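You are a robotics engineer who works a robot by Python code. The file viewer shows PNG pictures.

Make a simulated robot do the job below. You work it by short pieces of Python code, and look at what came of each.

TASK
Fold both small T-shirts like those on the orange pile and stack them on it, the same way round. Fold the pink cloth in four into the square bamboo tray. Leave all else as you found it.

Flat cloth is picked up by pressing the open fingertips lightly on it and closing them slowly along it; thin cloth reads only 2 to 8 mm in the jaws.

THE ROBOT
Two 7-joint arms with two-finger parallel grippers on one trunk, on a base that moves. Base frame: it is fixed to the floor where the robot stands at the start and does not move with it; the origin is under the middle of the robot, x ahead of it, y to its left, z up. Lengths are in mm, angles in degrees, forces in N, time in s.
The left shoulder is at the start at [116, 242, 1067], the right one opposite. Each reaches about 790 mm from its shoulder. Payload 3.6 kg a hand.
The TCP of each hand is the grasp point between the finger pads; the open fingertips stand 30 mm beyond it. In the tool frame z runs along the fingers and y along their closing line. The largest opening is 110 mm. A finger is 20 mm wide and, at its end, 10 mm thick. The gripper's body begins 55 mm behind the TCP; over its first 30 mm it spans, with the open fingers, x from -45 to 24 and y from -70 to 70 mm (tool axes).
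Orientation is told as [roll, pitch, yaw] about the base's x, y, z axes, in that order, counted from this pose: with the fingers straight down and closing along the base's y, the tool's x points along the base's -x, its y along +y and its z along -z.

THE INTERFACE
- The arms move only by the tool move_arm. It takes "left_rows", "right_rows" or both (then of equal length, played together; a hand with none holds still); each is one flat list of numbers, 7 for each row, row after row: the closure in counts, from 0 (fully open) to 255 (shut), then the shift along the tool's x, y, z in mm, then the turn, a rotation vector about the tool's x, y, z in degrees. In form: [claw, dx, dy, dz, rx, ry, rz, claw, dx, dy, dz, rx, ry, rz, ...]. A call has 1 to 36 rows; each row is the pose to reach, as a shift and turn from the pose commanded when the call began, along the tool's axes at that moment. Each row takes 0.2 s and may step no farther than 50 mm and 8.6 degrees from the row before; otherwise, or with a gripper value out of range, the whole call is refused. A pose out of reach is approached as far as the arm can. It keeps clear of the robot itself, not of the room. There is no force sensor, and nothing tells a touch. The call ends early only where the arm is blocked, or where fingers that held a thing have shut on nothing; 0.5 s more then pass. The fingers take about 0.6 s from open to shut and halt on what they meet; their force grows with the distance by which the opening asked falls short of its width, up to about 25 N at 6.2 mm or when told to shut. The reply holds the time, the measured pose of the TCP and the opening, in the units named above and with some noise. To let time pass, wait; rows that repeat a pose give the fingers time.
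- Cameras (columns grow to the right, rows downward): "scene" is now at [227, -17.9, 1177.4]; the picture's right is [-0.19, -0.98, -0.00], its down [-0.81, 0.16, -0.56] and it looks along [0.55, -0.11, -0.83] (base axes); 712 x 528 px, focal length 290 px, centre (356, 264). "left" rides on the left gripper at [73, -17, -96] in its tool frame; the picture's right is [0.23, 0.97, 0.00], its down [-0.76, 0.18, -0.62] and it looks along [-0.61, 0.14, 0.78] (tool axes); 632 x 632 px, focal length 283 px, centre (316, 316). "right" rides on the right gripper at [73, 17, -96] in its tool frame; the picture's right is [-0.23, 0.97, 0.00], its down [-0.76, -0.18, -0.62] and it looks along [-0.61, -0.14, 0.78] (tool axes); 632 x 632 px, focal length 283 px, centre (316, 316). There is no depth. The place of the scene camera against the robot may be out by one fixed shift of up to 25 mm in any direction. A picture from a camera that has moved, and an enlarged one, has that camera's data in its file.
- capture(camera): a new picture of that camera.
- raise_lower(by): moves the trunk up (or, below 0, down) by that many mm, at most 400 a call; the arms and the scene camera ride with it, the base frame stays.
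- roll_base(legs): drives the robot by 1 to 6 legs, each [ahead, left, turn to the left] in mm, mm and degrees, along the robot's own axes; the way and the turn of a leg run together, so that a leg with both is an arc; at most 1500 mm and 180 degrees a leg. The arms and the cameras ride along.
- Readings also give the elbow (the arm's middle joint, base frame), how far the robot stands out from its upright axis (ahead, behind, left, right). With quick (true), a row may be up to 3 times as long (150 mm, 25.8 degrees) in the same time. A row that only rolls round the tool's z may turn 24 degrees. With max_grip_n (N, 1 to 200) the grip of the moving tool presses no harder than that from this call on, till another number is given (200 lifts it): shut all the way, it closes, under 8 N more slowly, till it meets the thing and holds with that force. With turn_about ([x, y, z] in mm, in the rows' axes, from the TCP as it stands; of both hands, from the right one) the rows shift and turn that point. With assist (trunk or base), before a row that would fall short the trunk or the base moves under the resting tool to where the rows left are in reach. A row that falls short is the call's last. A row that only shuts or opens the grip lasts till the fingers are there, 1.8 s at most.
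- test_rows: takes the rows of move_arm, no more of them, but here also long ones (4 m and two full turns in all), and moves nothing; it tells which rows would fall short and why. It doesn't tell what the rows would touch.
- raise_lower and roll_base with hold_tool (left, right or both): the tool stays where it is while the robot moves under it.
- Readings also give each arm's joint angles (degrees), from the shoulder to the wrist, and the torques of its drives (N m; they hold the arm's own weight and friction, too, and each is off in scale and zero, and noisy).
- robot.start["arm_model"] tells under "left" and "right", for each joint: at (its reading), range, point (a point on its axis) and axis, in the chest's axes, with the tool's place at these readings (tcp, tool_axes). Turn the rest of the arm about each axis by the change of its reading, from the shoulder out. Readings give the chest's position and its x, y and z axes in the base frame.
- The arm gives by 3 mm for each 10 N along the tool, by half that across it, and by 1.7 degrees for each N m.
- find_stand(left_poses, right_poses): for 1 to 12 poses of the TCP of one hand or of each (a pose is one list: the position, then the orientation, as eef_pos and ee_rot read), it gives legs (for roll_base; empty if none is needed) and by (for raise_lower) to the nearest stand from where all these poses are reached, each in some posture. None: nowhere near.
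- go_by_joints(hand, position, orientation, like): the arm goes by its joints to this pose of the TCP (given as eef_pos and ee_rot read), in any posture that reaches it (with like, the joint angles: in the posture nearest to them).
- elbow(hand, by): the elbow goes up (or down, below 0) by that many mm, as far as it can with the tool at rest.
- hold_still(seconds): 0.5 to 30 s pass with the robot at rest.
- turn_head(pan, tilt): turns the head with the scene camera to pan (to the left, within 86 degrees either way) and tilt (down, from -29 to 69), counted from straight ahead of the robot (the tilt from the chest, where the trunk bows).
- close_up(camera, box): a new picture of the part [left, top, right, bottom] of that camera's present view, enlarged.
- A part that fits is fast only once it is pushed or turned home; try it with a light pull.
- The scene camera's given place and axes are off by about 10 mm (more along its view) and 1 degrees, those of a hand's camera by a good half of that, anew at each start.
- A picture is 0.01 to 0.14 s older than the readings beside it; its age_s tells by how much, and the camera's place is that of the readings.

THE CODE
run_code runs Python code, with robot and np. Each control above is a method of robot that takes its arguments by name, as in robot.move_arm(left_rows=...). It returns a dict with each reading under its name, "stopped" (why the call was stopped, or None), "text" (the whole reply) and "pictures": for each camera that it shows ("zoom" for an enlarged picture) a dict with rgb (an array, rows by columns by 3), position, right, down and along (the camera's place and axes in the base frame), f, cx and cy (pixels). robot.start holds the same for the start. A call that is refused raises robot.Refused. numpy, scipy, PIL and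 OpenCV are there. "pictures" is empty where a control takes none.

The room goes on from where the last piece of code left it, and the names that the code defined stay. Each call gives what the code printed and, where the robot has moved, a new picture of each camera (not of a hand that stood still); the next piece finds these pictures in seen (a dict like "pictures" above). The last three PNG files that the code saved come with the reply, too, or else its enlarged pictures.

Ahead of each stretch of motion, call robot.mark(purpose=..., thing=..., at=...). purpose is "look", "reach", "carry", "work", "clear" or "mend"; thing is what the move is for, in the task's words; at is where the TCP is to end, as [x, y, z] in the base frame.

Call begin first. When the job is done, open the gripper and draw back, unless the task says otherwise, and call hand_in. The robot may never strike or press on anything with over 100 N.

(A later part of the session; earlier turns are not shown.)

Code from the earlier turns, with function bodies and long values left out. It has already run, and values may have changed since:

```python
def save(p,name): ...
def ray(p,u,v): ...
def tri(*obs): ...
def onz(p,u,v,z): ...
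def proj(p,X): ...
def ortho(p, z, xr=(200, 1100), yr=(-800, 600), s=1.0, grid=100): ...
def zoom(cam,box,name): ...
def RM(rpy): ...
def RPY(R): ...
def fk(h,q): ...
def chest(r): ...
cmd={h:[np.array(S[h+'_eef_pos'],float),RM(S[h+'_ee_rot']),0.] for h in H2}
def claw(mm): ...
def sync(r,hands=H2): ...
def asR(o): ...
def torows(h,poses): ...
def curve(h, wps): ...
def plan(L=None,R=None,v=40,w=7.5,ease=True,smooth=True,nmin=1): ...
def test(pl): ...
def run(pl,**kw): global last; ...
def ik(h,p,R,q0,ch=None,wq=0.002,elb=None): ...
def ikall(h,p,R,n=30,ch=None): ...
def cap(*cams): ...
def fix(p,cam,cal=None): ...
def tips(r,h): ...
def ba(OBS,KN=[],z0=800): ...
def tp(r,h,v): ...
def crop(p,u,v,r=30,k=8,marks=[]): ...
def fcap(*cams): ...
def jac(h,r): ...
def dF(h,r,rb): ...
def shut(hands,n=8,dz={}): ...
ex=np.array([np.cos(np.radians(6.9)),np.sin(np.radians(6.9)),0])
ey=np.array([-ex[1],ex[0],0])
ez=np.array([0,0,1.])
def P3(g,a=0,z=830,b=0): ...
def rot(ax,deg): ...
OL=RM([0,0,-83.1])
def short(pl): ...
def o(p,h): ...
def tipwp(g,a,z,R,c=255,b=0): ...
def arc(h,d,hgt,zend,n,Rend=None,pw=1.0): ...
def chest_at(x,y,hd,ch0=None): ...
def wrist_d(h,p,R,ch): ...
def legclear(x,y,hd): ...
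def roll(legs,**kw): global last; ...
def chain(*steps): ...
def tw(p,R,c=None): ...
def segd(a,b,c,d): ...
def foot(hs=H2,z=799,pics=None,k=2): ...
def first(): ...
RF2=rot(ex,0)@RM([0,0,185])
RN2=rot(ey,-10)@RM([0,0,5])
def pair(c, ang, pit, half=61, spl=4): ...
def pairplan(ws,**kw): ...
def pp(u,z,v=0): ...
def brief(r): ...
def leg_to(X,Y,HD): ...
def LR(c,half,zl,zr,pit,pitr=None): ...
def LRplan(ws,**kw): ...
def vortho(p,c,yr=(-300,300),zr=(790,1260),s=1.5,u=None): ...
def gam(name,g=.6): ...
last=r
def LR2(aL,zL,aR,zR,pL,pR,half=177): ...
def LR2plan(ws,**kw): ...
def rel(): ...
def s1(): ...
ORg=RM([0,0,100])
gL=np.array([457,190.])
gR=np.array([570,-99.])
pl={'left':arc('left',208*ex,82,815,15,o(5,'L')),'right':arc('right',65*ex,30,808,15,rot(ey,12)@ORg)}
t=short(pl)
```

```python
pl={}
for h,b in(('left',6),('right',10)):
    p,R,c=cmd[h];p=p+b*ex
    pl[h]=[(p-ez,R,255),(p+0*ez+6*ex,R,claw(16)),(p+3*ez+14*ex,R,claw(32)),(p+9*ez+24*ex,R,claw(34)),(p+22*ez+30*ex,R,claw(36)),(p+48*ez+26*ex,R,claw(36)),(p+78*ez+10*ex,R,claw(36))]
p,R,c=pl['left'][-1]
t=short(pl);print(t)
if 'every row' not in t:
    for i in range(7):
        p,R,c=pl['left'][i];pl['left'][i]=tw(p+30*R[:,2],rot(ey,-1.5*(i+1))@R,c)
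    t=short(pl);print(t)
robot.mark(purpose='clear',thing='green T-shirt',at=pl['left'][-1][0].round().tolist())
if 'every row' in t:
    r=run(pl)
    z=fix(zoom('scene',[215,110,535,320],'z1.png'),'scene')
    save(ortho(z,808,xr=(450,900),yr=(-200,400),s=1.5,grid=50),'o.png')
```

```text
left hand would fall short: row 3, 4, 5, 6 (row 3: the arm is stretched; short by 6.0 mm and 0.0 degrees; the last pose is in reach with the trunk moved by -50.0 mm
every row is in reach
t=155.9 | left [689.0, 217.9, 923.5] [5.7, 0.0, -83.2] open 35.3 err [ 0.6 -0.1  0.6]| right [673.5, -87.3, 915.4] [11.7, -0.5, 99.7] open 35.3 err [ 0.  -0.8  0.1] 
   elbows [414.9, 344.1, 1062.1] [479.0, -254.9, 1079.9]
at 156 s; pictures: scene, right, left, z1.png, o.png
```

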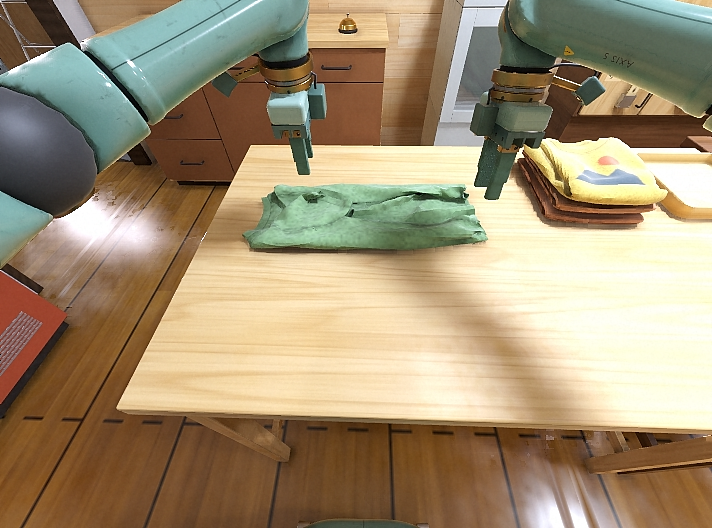

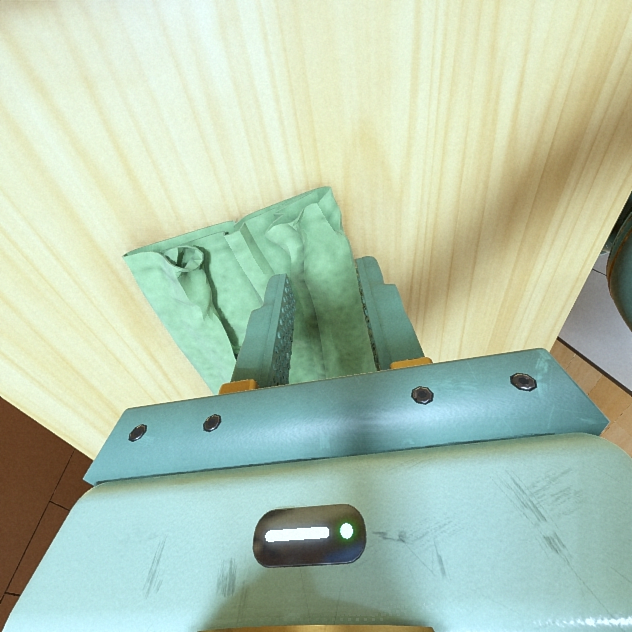

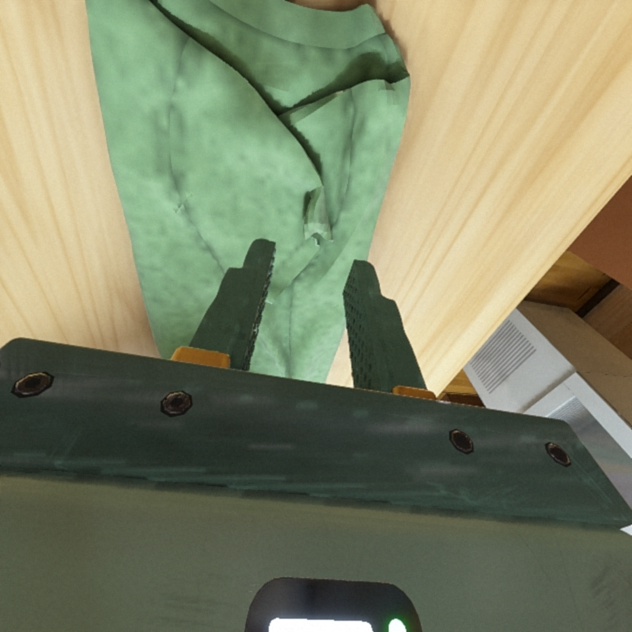

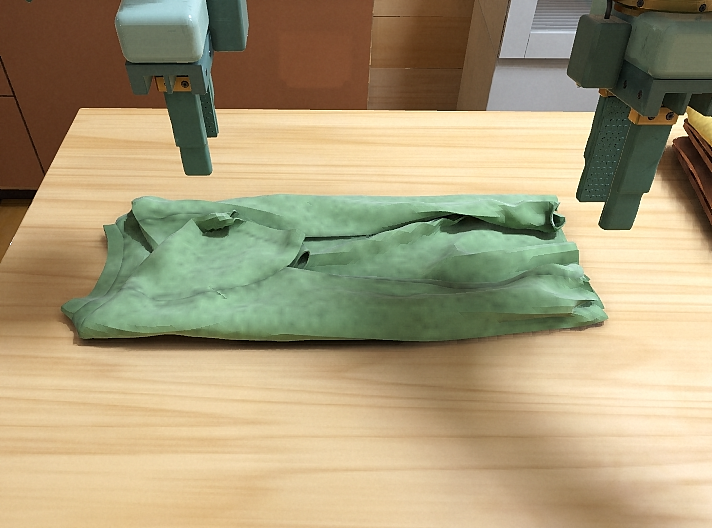

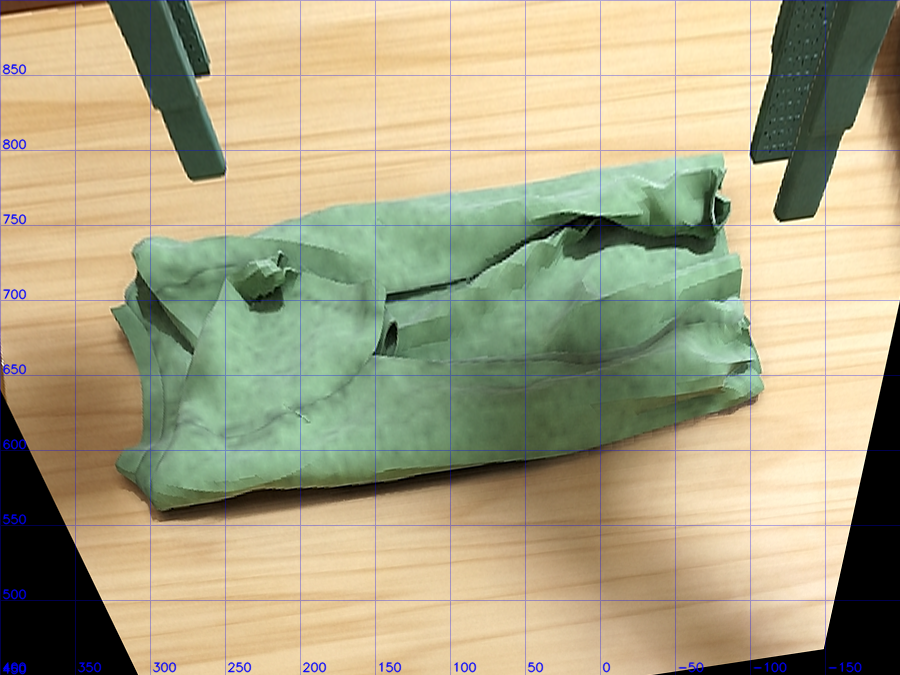

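```python
print(leg_to(142,5,3),legclear(142,5,3))
robot.mark(purpose='reach',thing='green T-shirt',at=[775,-68,830])
r=roll([leg_to(142,5,3)])
B=fcap()
save(np.hstack([ortho(B[c],806,xr=(520,850),yr=(-150,360),s=1.3,grid=50) for c in('scene','right')]),'o.png')
```

```text
[116.0, -31.0, -4.0] 66.8722387034988
t=158.8 | left [816.6, 151.1, 923.0] [5.5, -0.1, -87.2] open 35.3 err [0. 0. 0.]| right [780.6, -150.9, 915.2] [11.9, -0.5, 95.8] open 35.3 err [0. 0. 0.] 
   elbows [553.1, 297.1, 1062.0] [576.0, -303.9, 1080.1]
[140.4, 5.2, 3.5] [238.8, 10.1, 1071.0] [730.0, 300.0, 340.0, 400.0]
at 159 s; pictures: scene, right, left, o.png
```

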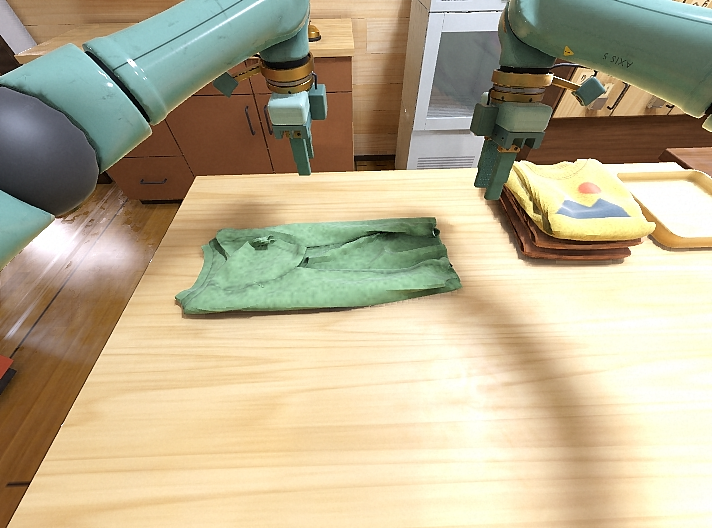

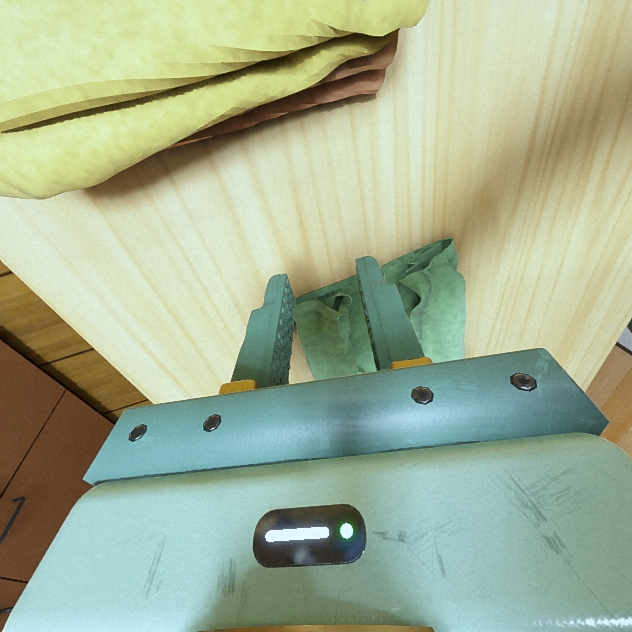

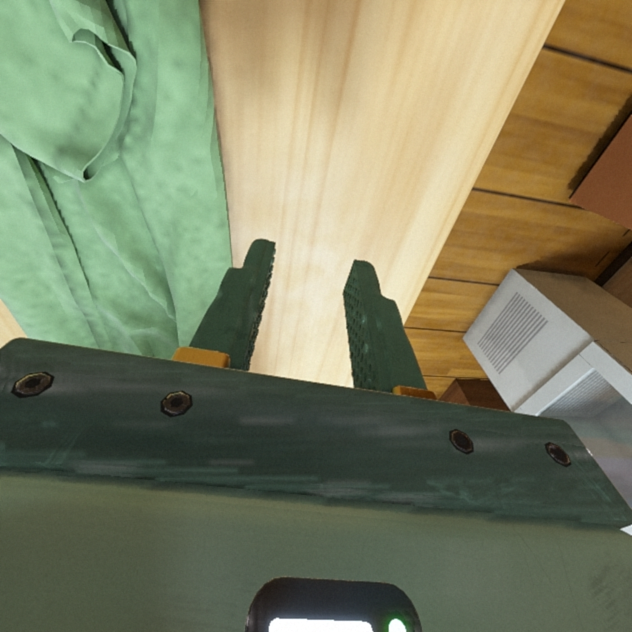

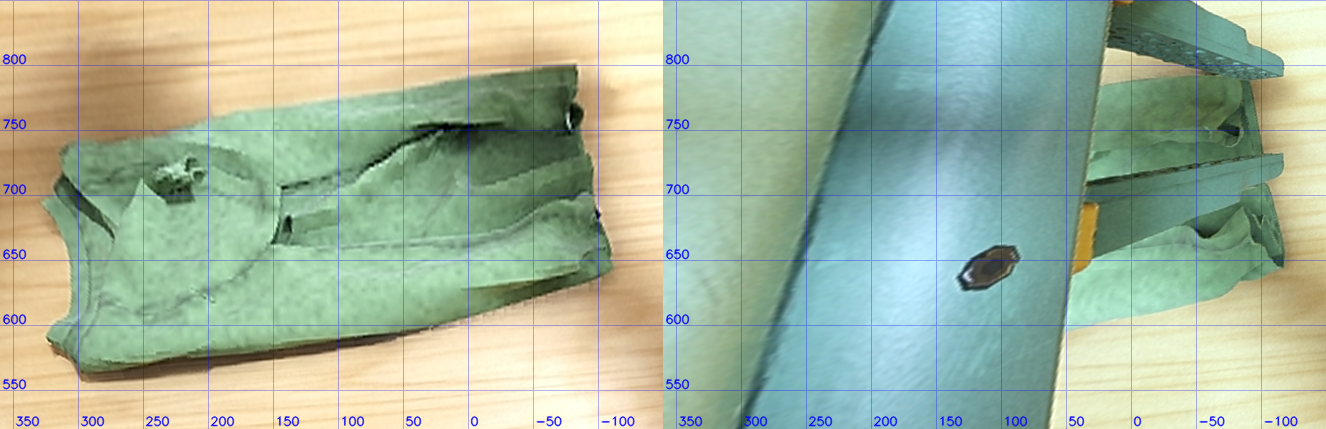

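```python
e3=np.array([np.cos(np.radians(9.5)),np.sin(np.radians(9.5)),0]);g3=np.array([-e3[1],e3[0],0])
tL=np.array([777,-73,799.5]);tR=np.array([656,-94,802.])
for pf,pn in((-12,-18),(-16,-22),(-21,-27),(-26,-32)):
    RF=rot(g3,pf)@RM([0,0,189.5]);RN=rot(g3,pn)@RM([0,0,9.5])
    al,parts=chain(lambda:plan(L=[tw([795,20,885],rot(ey,pf*.7)@RM([0,0,215]),claw(46)),tw(tL+40*ez,RF,claw(46))],R=[tw([670,-105,875],rot(ey,pn*.7)@RM([0,0,35]),claw(46)),tw(tR+40*ez,RN,claw(46))]),
      lambda:plan(L=[tw(tL+15*g3,RF)],R=[tw(tR+15*g3,RN)]),
      lambda:{'left':arc('left',[-58,345,0],140,822,16,rot(ez,-4)@rot(ex,3)@RF),'right':arc('right',[-58,355,0],140,822,16,rot(ez,-4)@rot(ex,22)@RN)})
    t=short(al);print(pf,pn,t)
    if 'every row' in t: break
if 'every row' in t:
    robot.mark(purpose='reach',thing='green T-shirt',at=[772,-73,830])
    rb=run(parts[0]);B=foot(z=803)
```

```text
-12 -18 every row is in reach
t=162.1 | left [770.9, -73.8, 867.7] [-0.2, 11.9, -170.4] open 47.1 err [ 0.1  0.2 -1.1]| right [646.5, -96.1, 870.8] [0.2, -18.1, 9.7] open 47.5 err [-0.4 -0.6  0.3] 
   elbows [527.0, 123.0, 1038.3] [539.9, -389.0, 1096.0]
at 162 s; pictures: scene, right, left, z_left.png, z_right.png
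```

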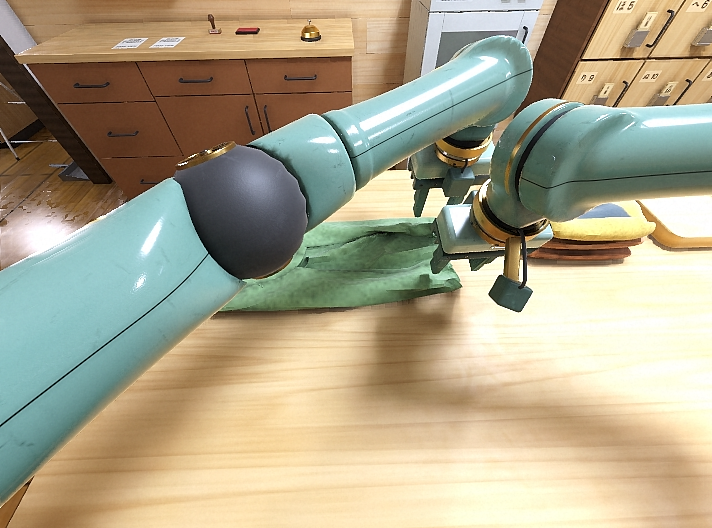

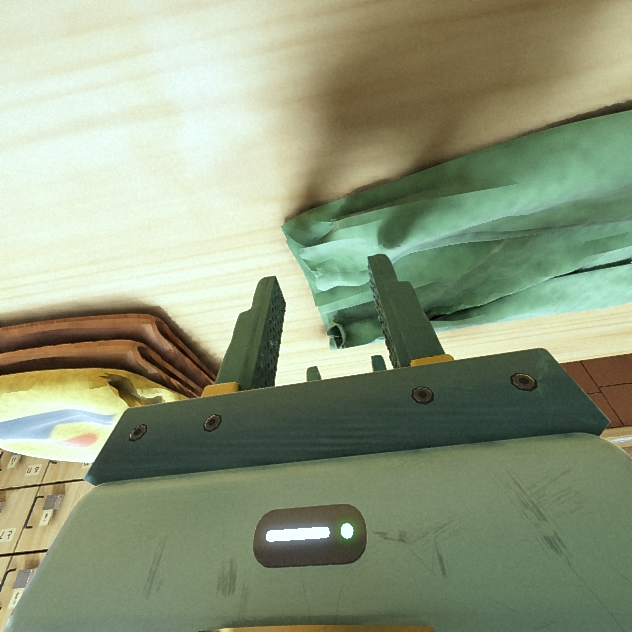

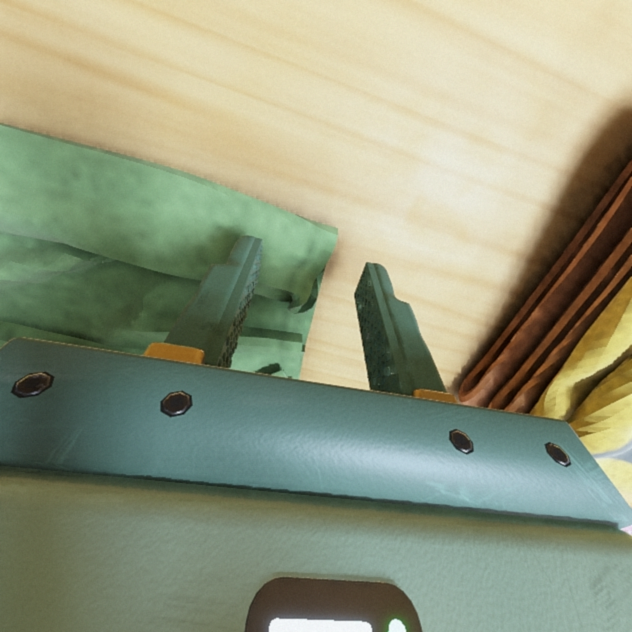

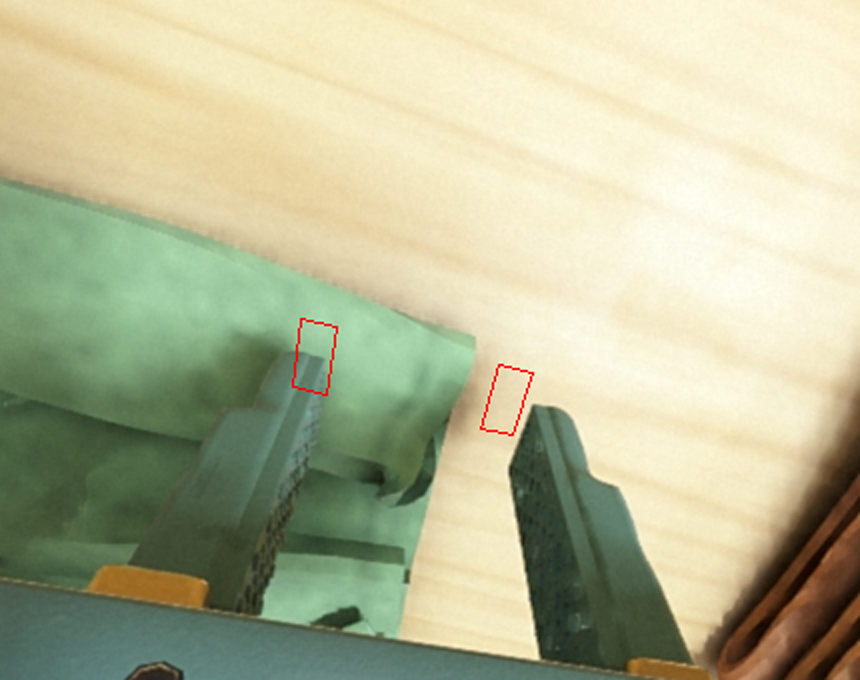

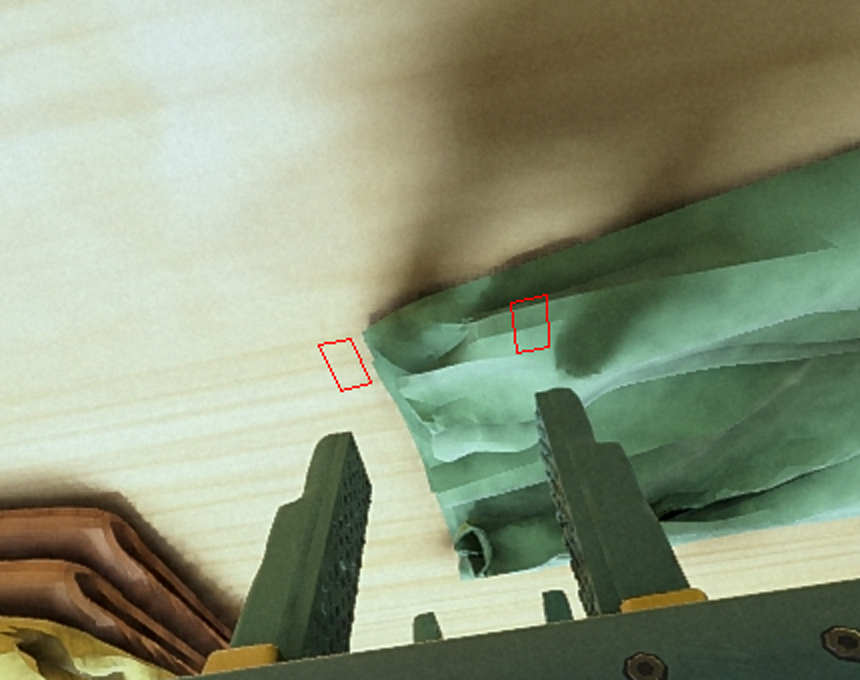

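```python
tL=np.array([778,-73,799.]);tR=np.array([658,-96,801.5])
RFr=rot(e3,4)@RF;RNr=rot(e3,4)@RN
pl=plan(L=[tw(tL,RFr)],R=[tw(tR,RNr)],v=14);t=short(pl);print(t)
if 'every row' in t:
    r=run(pl)
    r=run(plan(L=[tw(tL+15*g3+ez,RFr,255)],R=[tw(tR+15*g3+ez,RNr,255)],nmin=8,ease=False))
    zoom('right',[230,170,410,350],'z1.png');zoom('left',[230,160,410,340],'z2.png')
```

```text
left hand would fall short: row 2, 3, 4 (row 2: joint 2 at its end (1 is at the shoulder); short by 4.0 mm and 0.0 degrees; the last pose is in reach with the trunk moved by -150.0 mm
at 162 s; pictures: scene
```

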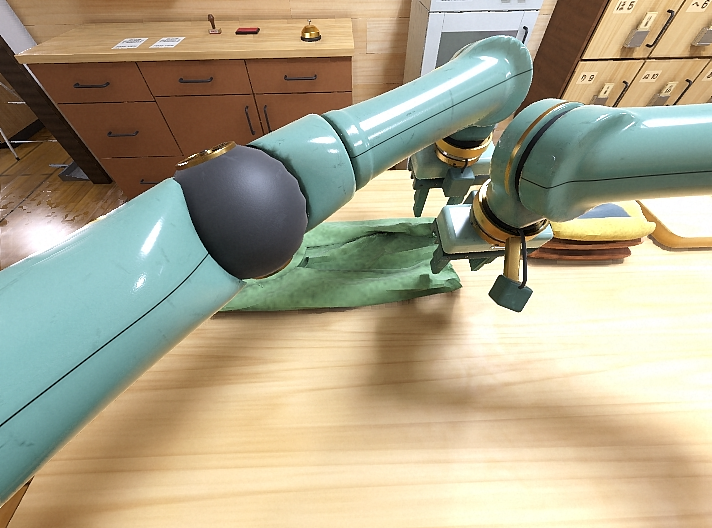

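```python
RF=rot(g3,-16)@RM([0,0,189.5]);RN=rot(g3,-22)@RM([0,0,9.5])
RFr=rot(e3,3)@RF;RNr=rot(e3,4)@RN
tL=np.array([778,-73,799.5]);tR=np.array([658,-96,802.])
pl=plan(L=[tw(tL,RFr)],R=[tw(tR,RNr)],v=14);t=short(pl);print(t)
if 'every row' in t:
    r=run(pl)
    r=run(plan(L=[tw(tL+15*g3+ez,RFr,255)],R=[tw(tR+15*g3+ez,RNr,255)],nmin=8,ease=False))
    zoom('right',[230,170,410,350],'z1.png');zoom('left',[230,160,410,340],'z2.png')
```

```text
every row is in reach
t=163.3 | left [769.8, -76.1, 833.1] [-3.4, 16.3, -171.4] open 47.5 err [-0.3 -0.2  4.8]| right [646.1, -99.6, 832.8] [4.1, -22.2, 8.1] open 47.1 err [-1.1  0.2  3.1] 
   elbows [521.1, 116.0, 1018.9] [532.1, -403.9, 1060.9]
t=165.6 | left [766.8, -62.8, 833.5] [-3.2, 16.4, -171.7] open 4.2 err [-0.8 -1.7  4.2]| right [644.2, -85.8, 833.0] [4.3, -22.1, 7.8] open 4.6 err [-0.6 -0.8  2.3] 
   elbows [531.7, 143.2, 1015.0] [540.0, -391.0, 1062.1]
at 166 s; pictures: scene, right, left, z1.png, z2.png
```

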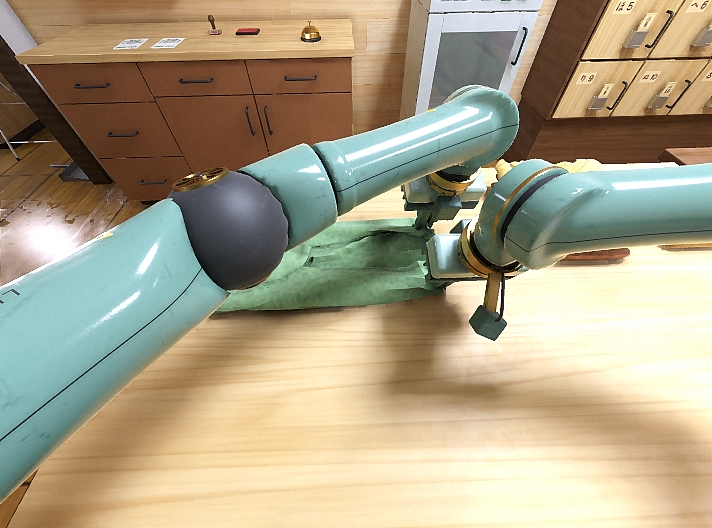

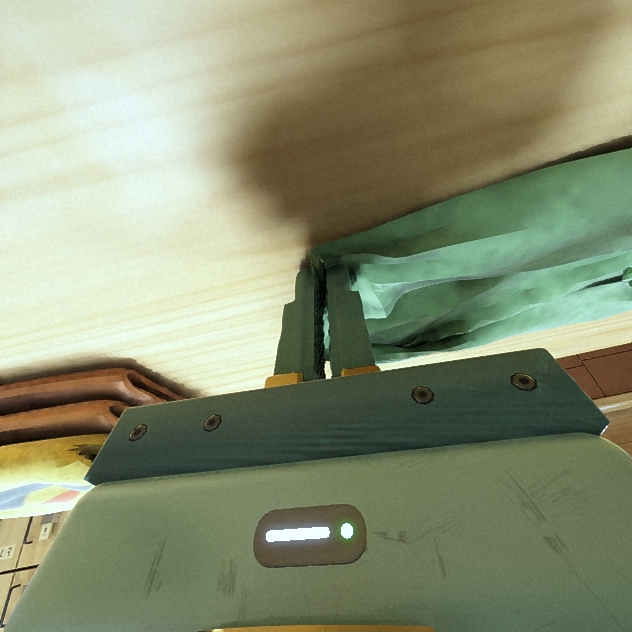

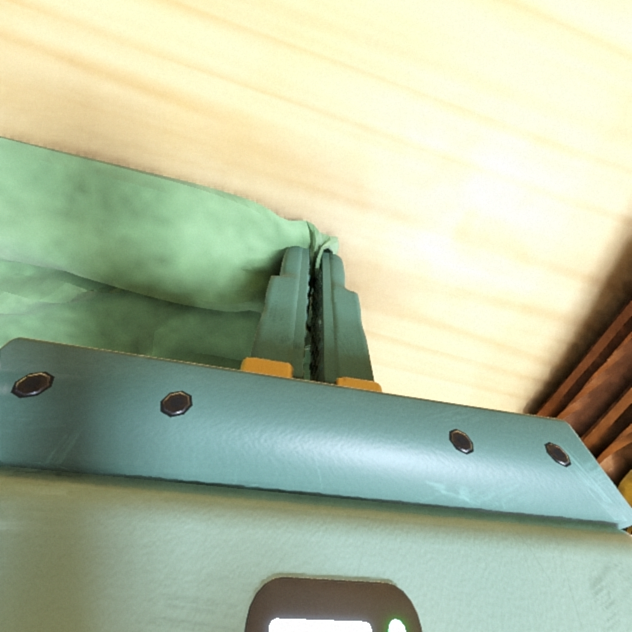

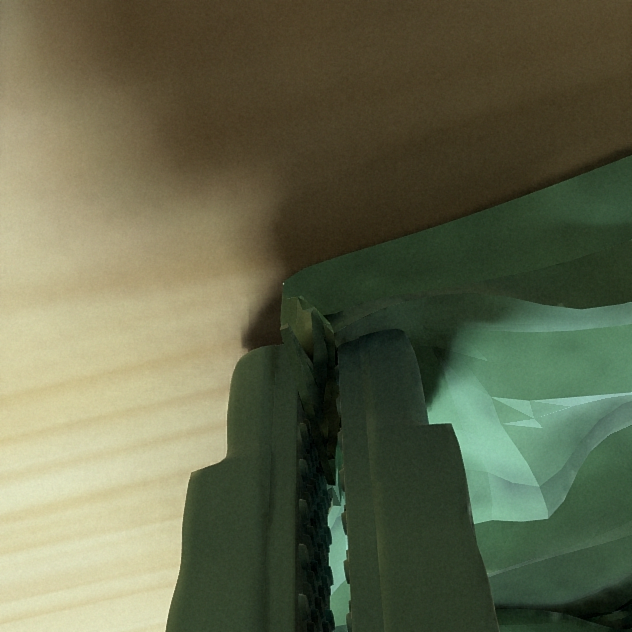

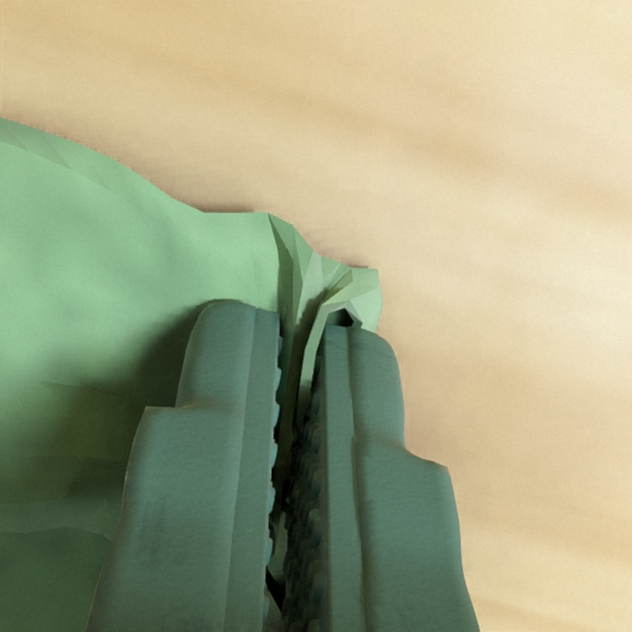

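```python
pl={'left':arc('left',[-61,335,0],140,820,19,rot(ez,-3)@rot(ex,0)@rot(g3,4)@RF),'right':arc('right',[-61,345,0],140,821,19,rot(ez,-3)@rot(ex,18)@rot(g3,4)@RN)}
t=short(pl);print(t)
robot.mark(purpose='work',thing='green T-shirt',at=pl['left'][-1][0].round().tolist())
if 'every row' in t:
    r=run(pl)
```

```text
every row is in reach
t=170.0 | left [707.9, 276.5, 849.6] [-0.2, 12.1, -173.5] open 4.2 err [-0.4  0.4  0.3]| right [585.8, 254.1, 848.7] [18.8, -17.9, 0.9] open 4.2 err [-0.1  0.1  0.7] 
   elbows [458.0, 461.0, 975.0] [553.0, -92.9, 1068.0]
at 170 s; pictures: scene, right, left
```

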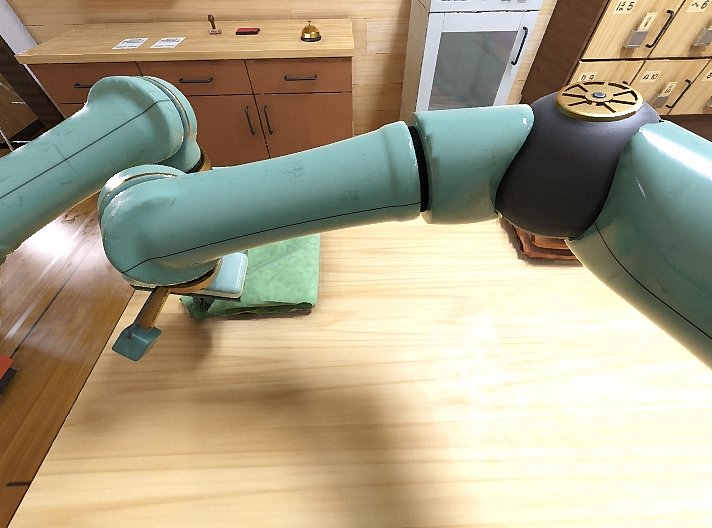

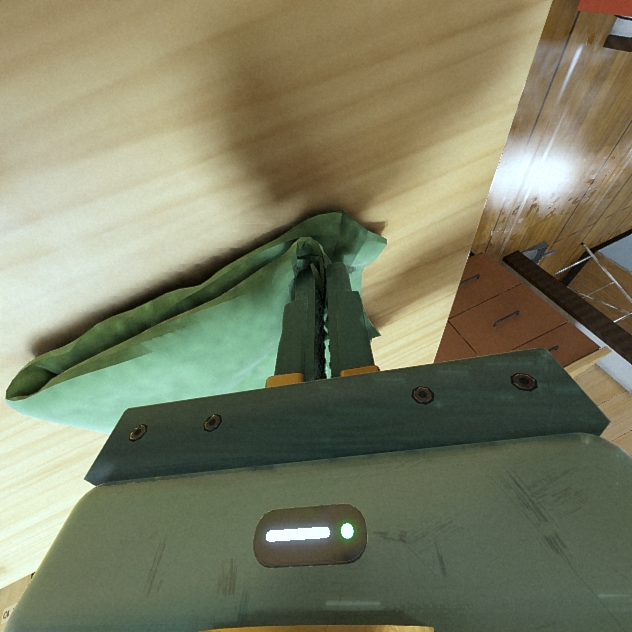

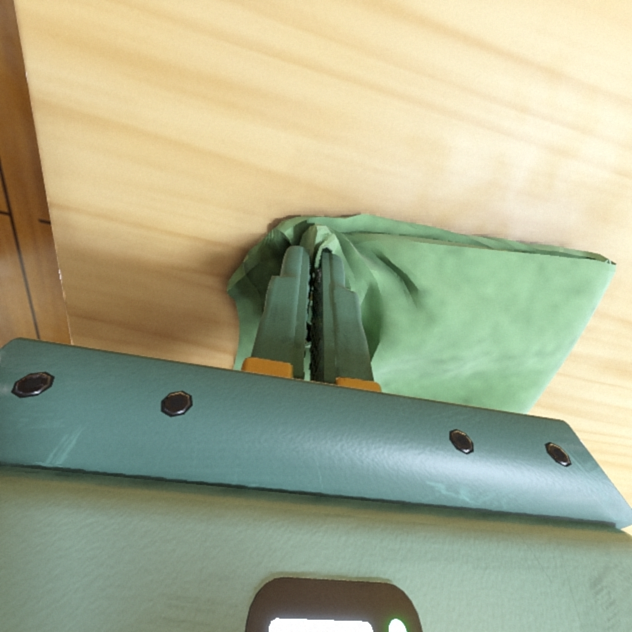

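```python
pl={}
for h,k in(('left',0),('right',1)):
    p,R,c=cmd[h];t0=p+30*R[:,2]
    pl[h]=[tw(t0+b*ey+z*ez,rot(ex,k*a)@R,claw(op)) for b,z,a,op in((7,0,2,14),(14,2,4,26),(19,7,6,26),(24,19,8,26),(25,39,8,26),(12,63,6,28))]
al,parts=chain(first,lambda:plan(L=[tw([738,150,875],RF2,claw(42))],R=[tw([615,138,875],RN2,claw(42))],ease=False,v=35))
t=short(al);print(t)
robot.mark(purpose='clear',thing='green T-shirt',at=al['left'][-1][0].round().tolist())
if 'every row' in t:
    r=run(al);B=fcap()
    save(np.hstack([ortho(B[c],811,xr=(500,820),yr=(50,400),s=1.3,grid=50) for c in('scene','right','left')]),'o.png')
```

```text
every row is in reach
t=176.8 | left [737.5, 150.1, 904.8] [0.0, 0.0, -174.9] open 42.2 err [-0.5  0.1 -0.2]| right [609.4, 136.9, 904.7] [0.4, -9.8, 4.9] open 42.2 err [-0.4 -0.5  0.2] 
   elbows [538.1, 350.9, 1035.0] [569.0, -154.0, 1130.0]
at 177 s; pictures: scene, right, left, o.png
```

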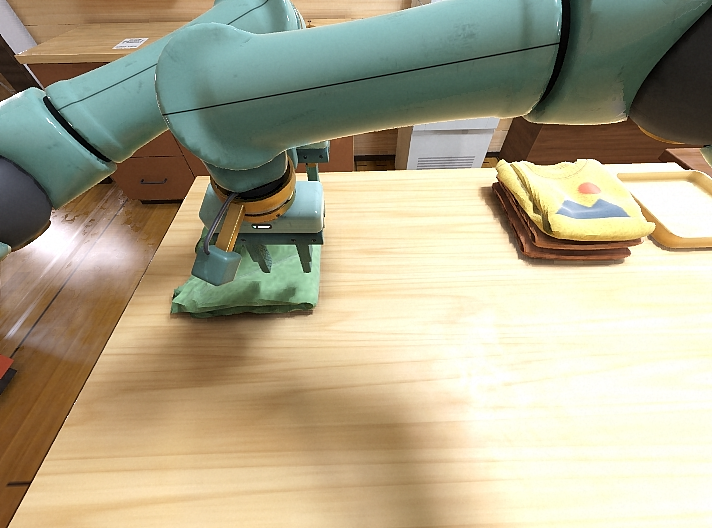

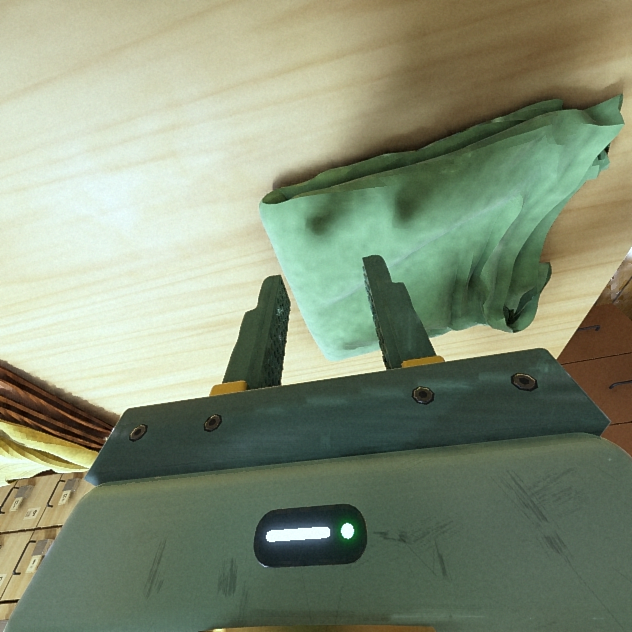

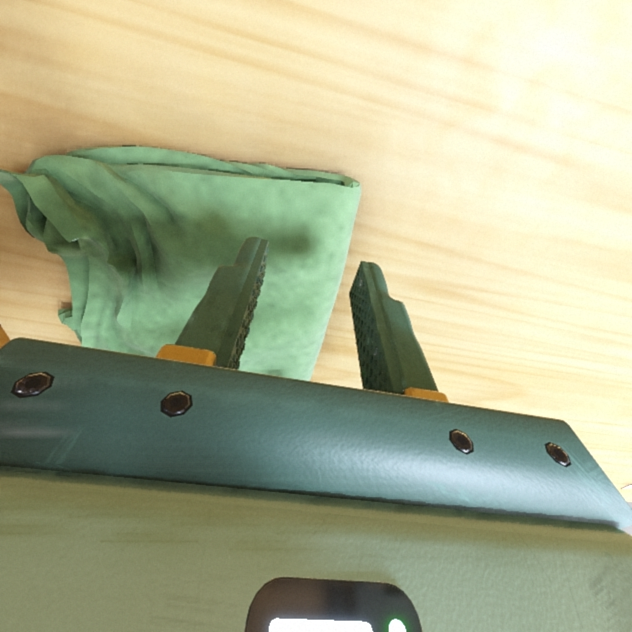

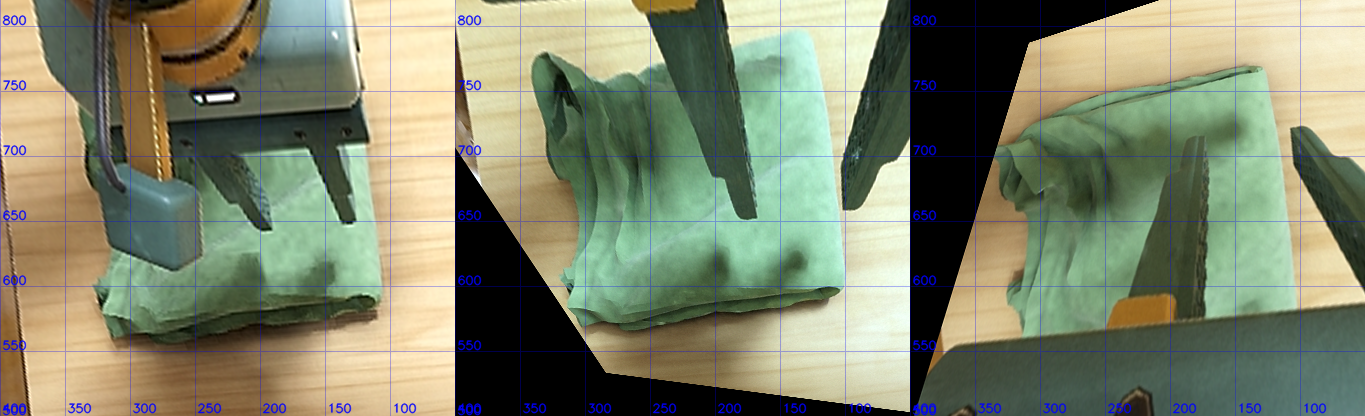

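```python
print(tri((B['right'],262,203),(B['scene'],316,306)),tri((B['left'],359,184),(B['right'],332,360)))
FA=7.7
f_=np.array([np.cos(np.radians(FA)),np.sin(np.radians(FA)),0]);g_=np.array([-f_[1],f_[0],0])
RF3=rot(f_,6)@rot(g_,3)@RM([0,0,180+FA]);RN3=rot(f_,6)@rot(g_,-5)@RM([0,0,FA])
tL=np.array([743,124,798.5])+12*g_;tR=np.array([614,106.5,800.5])+12*g_
def pair(c,ang,pit,half=65,spl=4):
    Z=rot(ez,ang);a=Z@f_
    return (tw(np.array(c)+half*a,Z@rot(f_,pit)@rot(g_,spl-1)@RM([0,0,180+FA]),255),tw(np.array(c)-half*a,Z@rot(f_,pit)@rot(g_,-spl-1)@RM([0,0,FA]),255))
c0=(tL+tR)/2+12*g_
lift=[(c0+[0,20,70],0,4),(c0+[5,35,170],8,0),([700,125,1050],30,-10),([730,70,1085],58,-28),([755,25,1095],86,-45)]
al,parts=chain(lambda:plan(L=[tw(tL+35*ez,RF3,claw(38)),tw(tL,RF3)],R=[tw(tR+35*ez,RN3,claw(38)),tw(tR,RN3)],v=18),
   lambda:plan(L=[tw(tL+12*g_+ez,RF3,255)],R=[tw(tR+12*g_+ez,RN3,255)],nmin=8,ease=False),
   lambda:pairplan(lift,v=30,w=6))
t=short(al);print(t)
if 'every row' in t:
    robot.mark(purpose='reach',thing='green T-shirt',at=(tL+30*ez).round().tolist())
    r=run(parts[0])
```

```text
(array([591.8, 105.3, 813.3]), [4.6, 4.6]) (array([770.5, 132.4, 826.4]), [0.5, 0.5])
every row is in reach
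t=178.2 | left [743.3, 133.1, 833.1] [-6.2, -2.8, -172.0] open 39.1 err [-0.1  0.1  4.8]| right [609.5, 114.8, 834.2] [6.3, -5.0, 7.0] open 39.1 err [-0.7 -0.1  4. ] 
   elbows [544.0, 310.2, 1003.1] [582.1, -192.9, 1069.1]
at 178 s; pictures: scene, right, left
```

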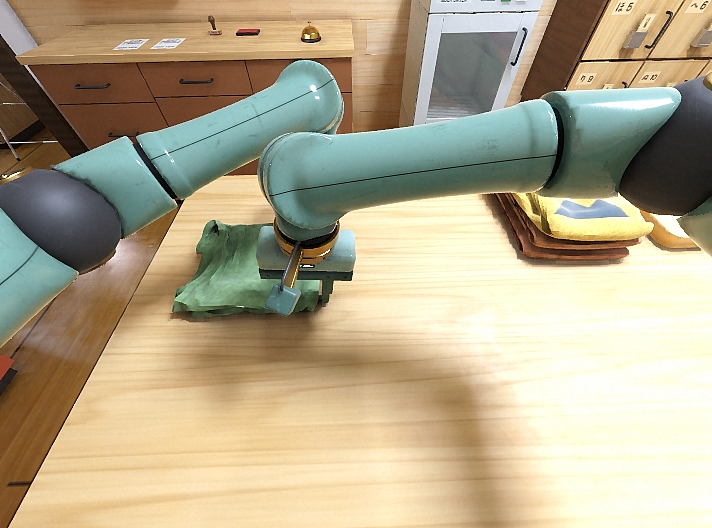

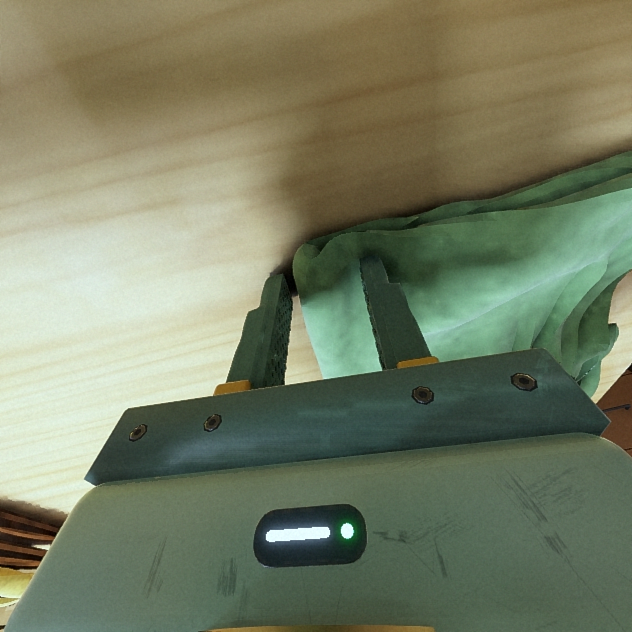

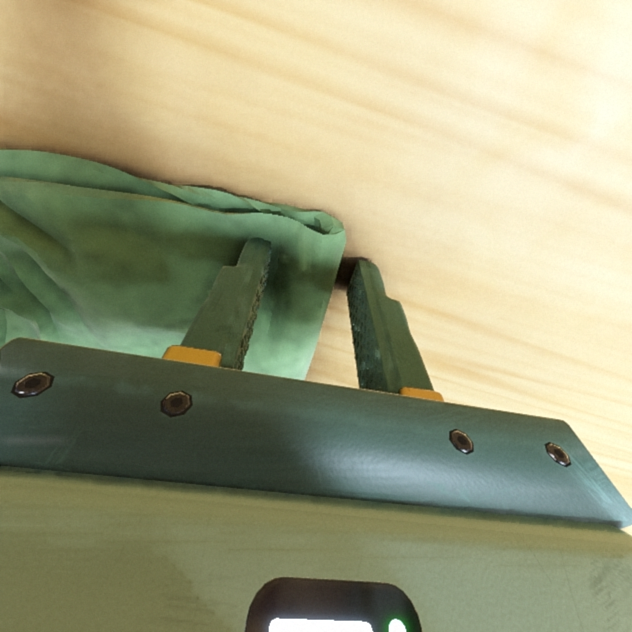

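```python
r=run(parts[1]);zoom('right',[230,170,410,350],'z1.png');zoom('left',[230,160,410,340],'z2.png')
if min(r['left_opening'],r['right_opening'])>4:
    robot.mark(purpose='carry',thing='green T-shirt',at=[760,-310,1110])
    pl=pairplan(lift,v=26,w=5.5);t=short(pl);print(t)
    if 'every row' in t: r=run(pl);B=fcap()
```

```text
t=184.0 | left [741.7, 142.4, 834.3] [-6.0, -3.0, -172.2] open 7.2 err [-0.1 -2.5  5. ]| right [608.3, 125.7, 835.9] [6.4, -5.3, 7.2] open 8.4 err [-0.3 -1.1  4.7] 
   elbows [542.0, 320.0, 1003.0] [581.1, -182.0, 1068.9]
every row is in reach
t=189.6 | left [729.1, 90.5, 1116.2] [45.2, -2.2, -88.6] open 6.8 err [-0.5  0.4  0. ]| right [738.0, -43.9, 1116.1] [-45.2, -3.6, 97.1] open 7.2 err [-0.3 -0.1 -0. ] 
   elbows [507.1, 362.0, 1192.9] [578.0, -297.0, 1073.9]
at 190 s; pictures: scene, right, left, z1.png, z2.png
```

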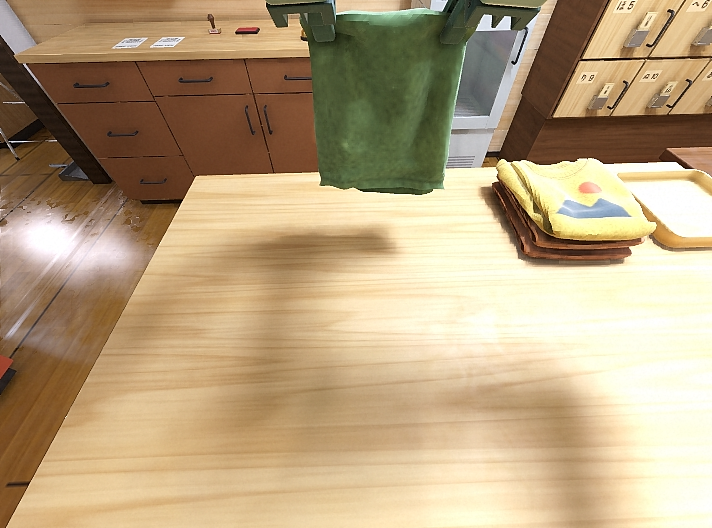

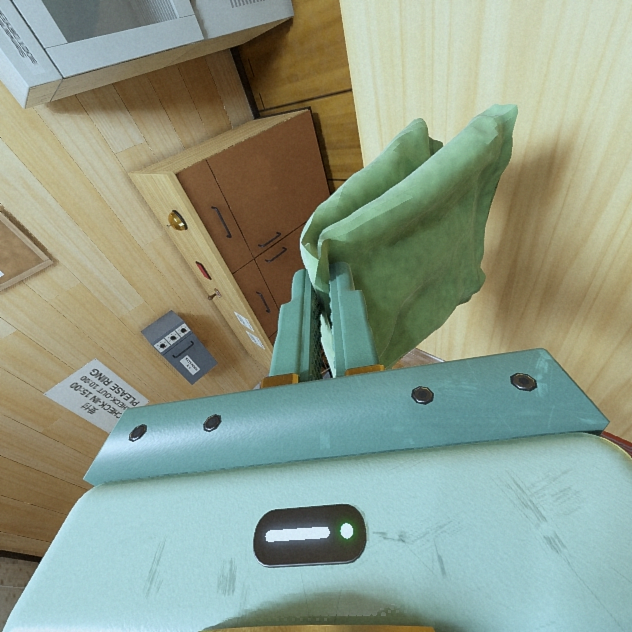

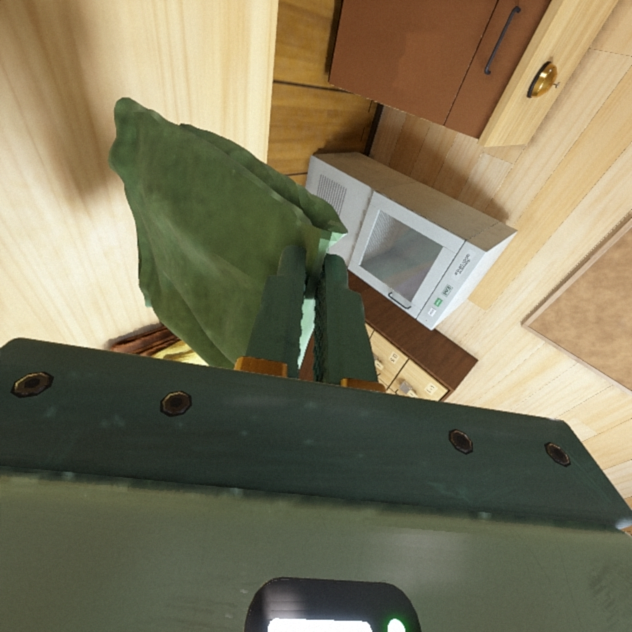

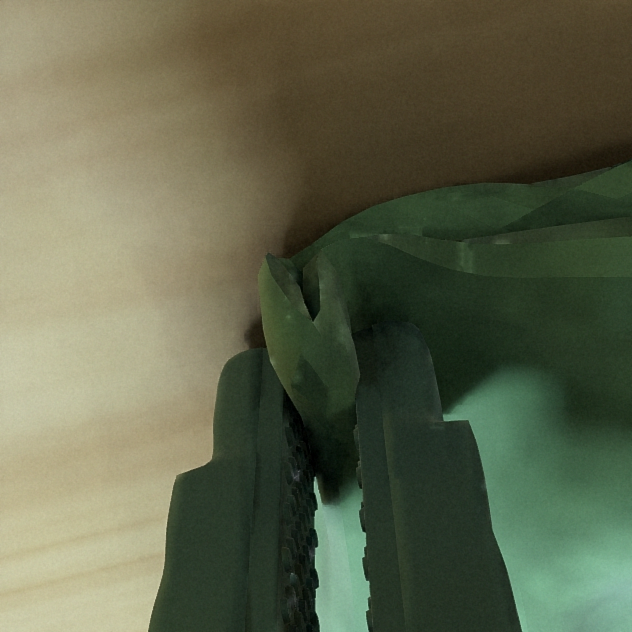

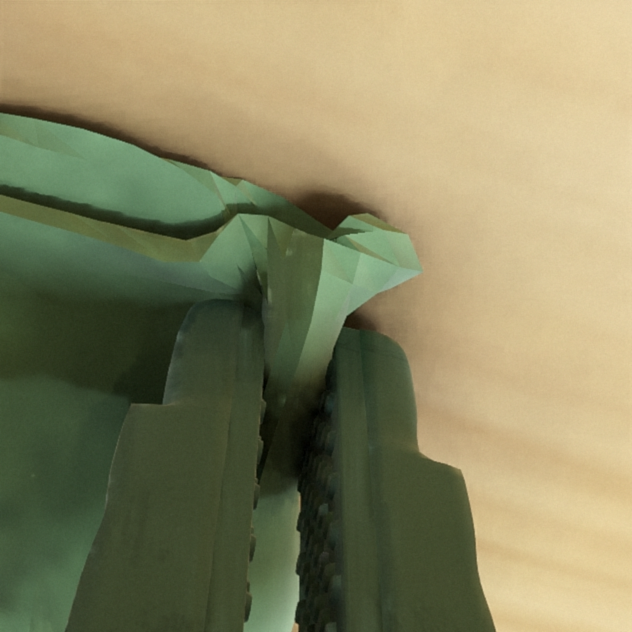

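```python
print(tri((B['scene'],320,183),(B['left'],124,100),(B['right'],484,280)),tri((B['scene'],443,186),(B['left'],146,303),(B['right'],515,106)))
zy0=fix(zoom('scene',[485,145,665,275],'z1.png'),'scene')
print(leg_to(172,-385,6))
robot.mark(purpose='carry',thing='green T-shirt',at=[770,-310,1116])
r=roll([leg_to(172,-385,6)]);B=fcap()
print(tp(last,'left',[0,0,30]).round(),tp(last,'right',[0,0,30]).round())
```

```text
(array([737.7, 106.9, 900.6]), [14.5, 4.0, 17.7]) (array([739. , -68.4, 913.6]), [4.3, 5.4, 2.9])
[-1.0, -392.0, 2.5]
t=193.2 | left [755.4, -267.7, 1115.9] [45.1, -2.2, -86.0] open 6.8 err [0. 0. 0.]| right [770.3, -402.1, 1116.3] [-45.1, -3.5, 100.1] open 7.2 err [0. 0. 0.] 
   elbows [521.1, -7.0, 1192.8] [621.9, -664.2, 1074.1]
[169.0, -382.4, 6.1] [269.3, -371.1, 1070.1] [620.0, 300.0, 400.0, 400.0]
[ 777. -267. 1095.] [ 791. -397. 1095.]
at 194 s; pictures: scene, right, left, z1.png
```

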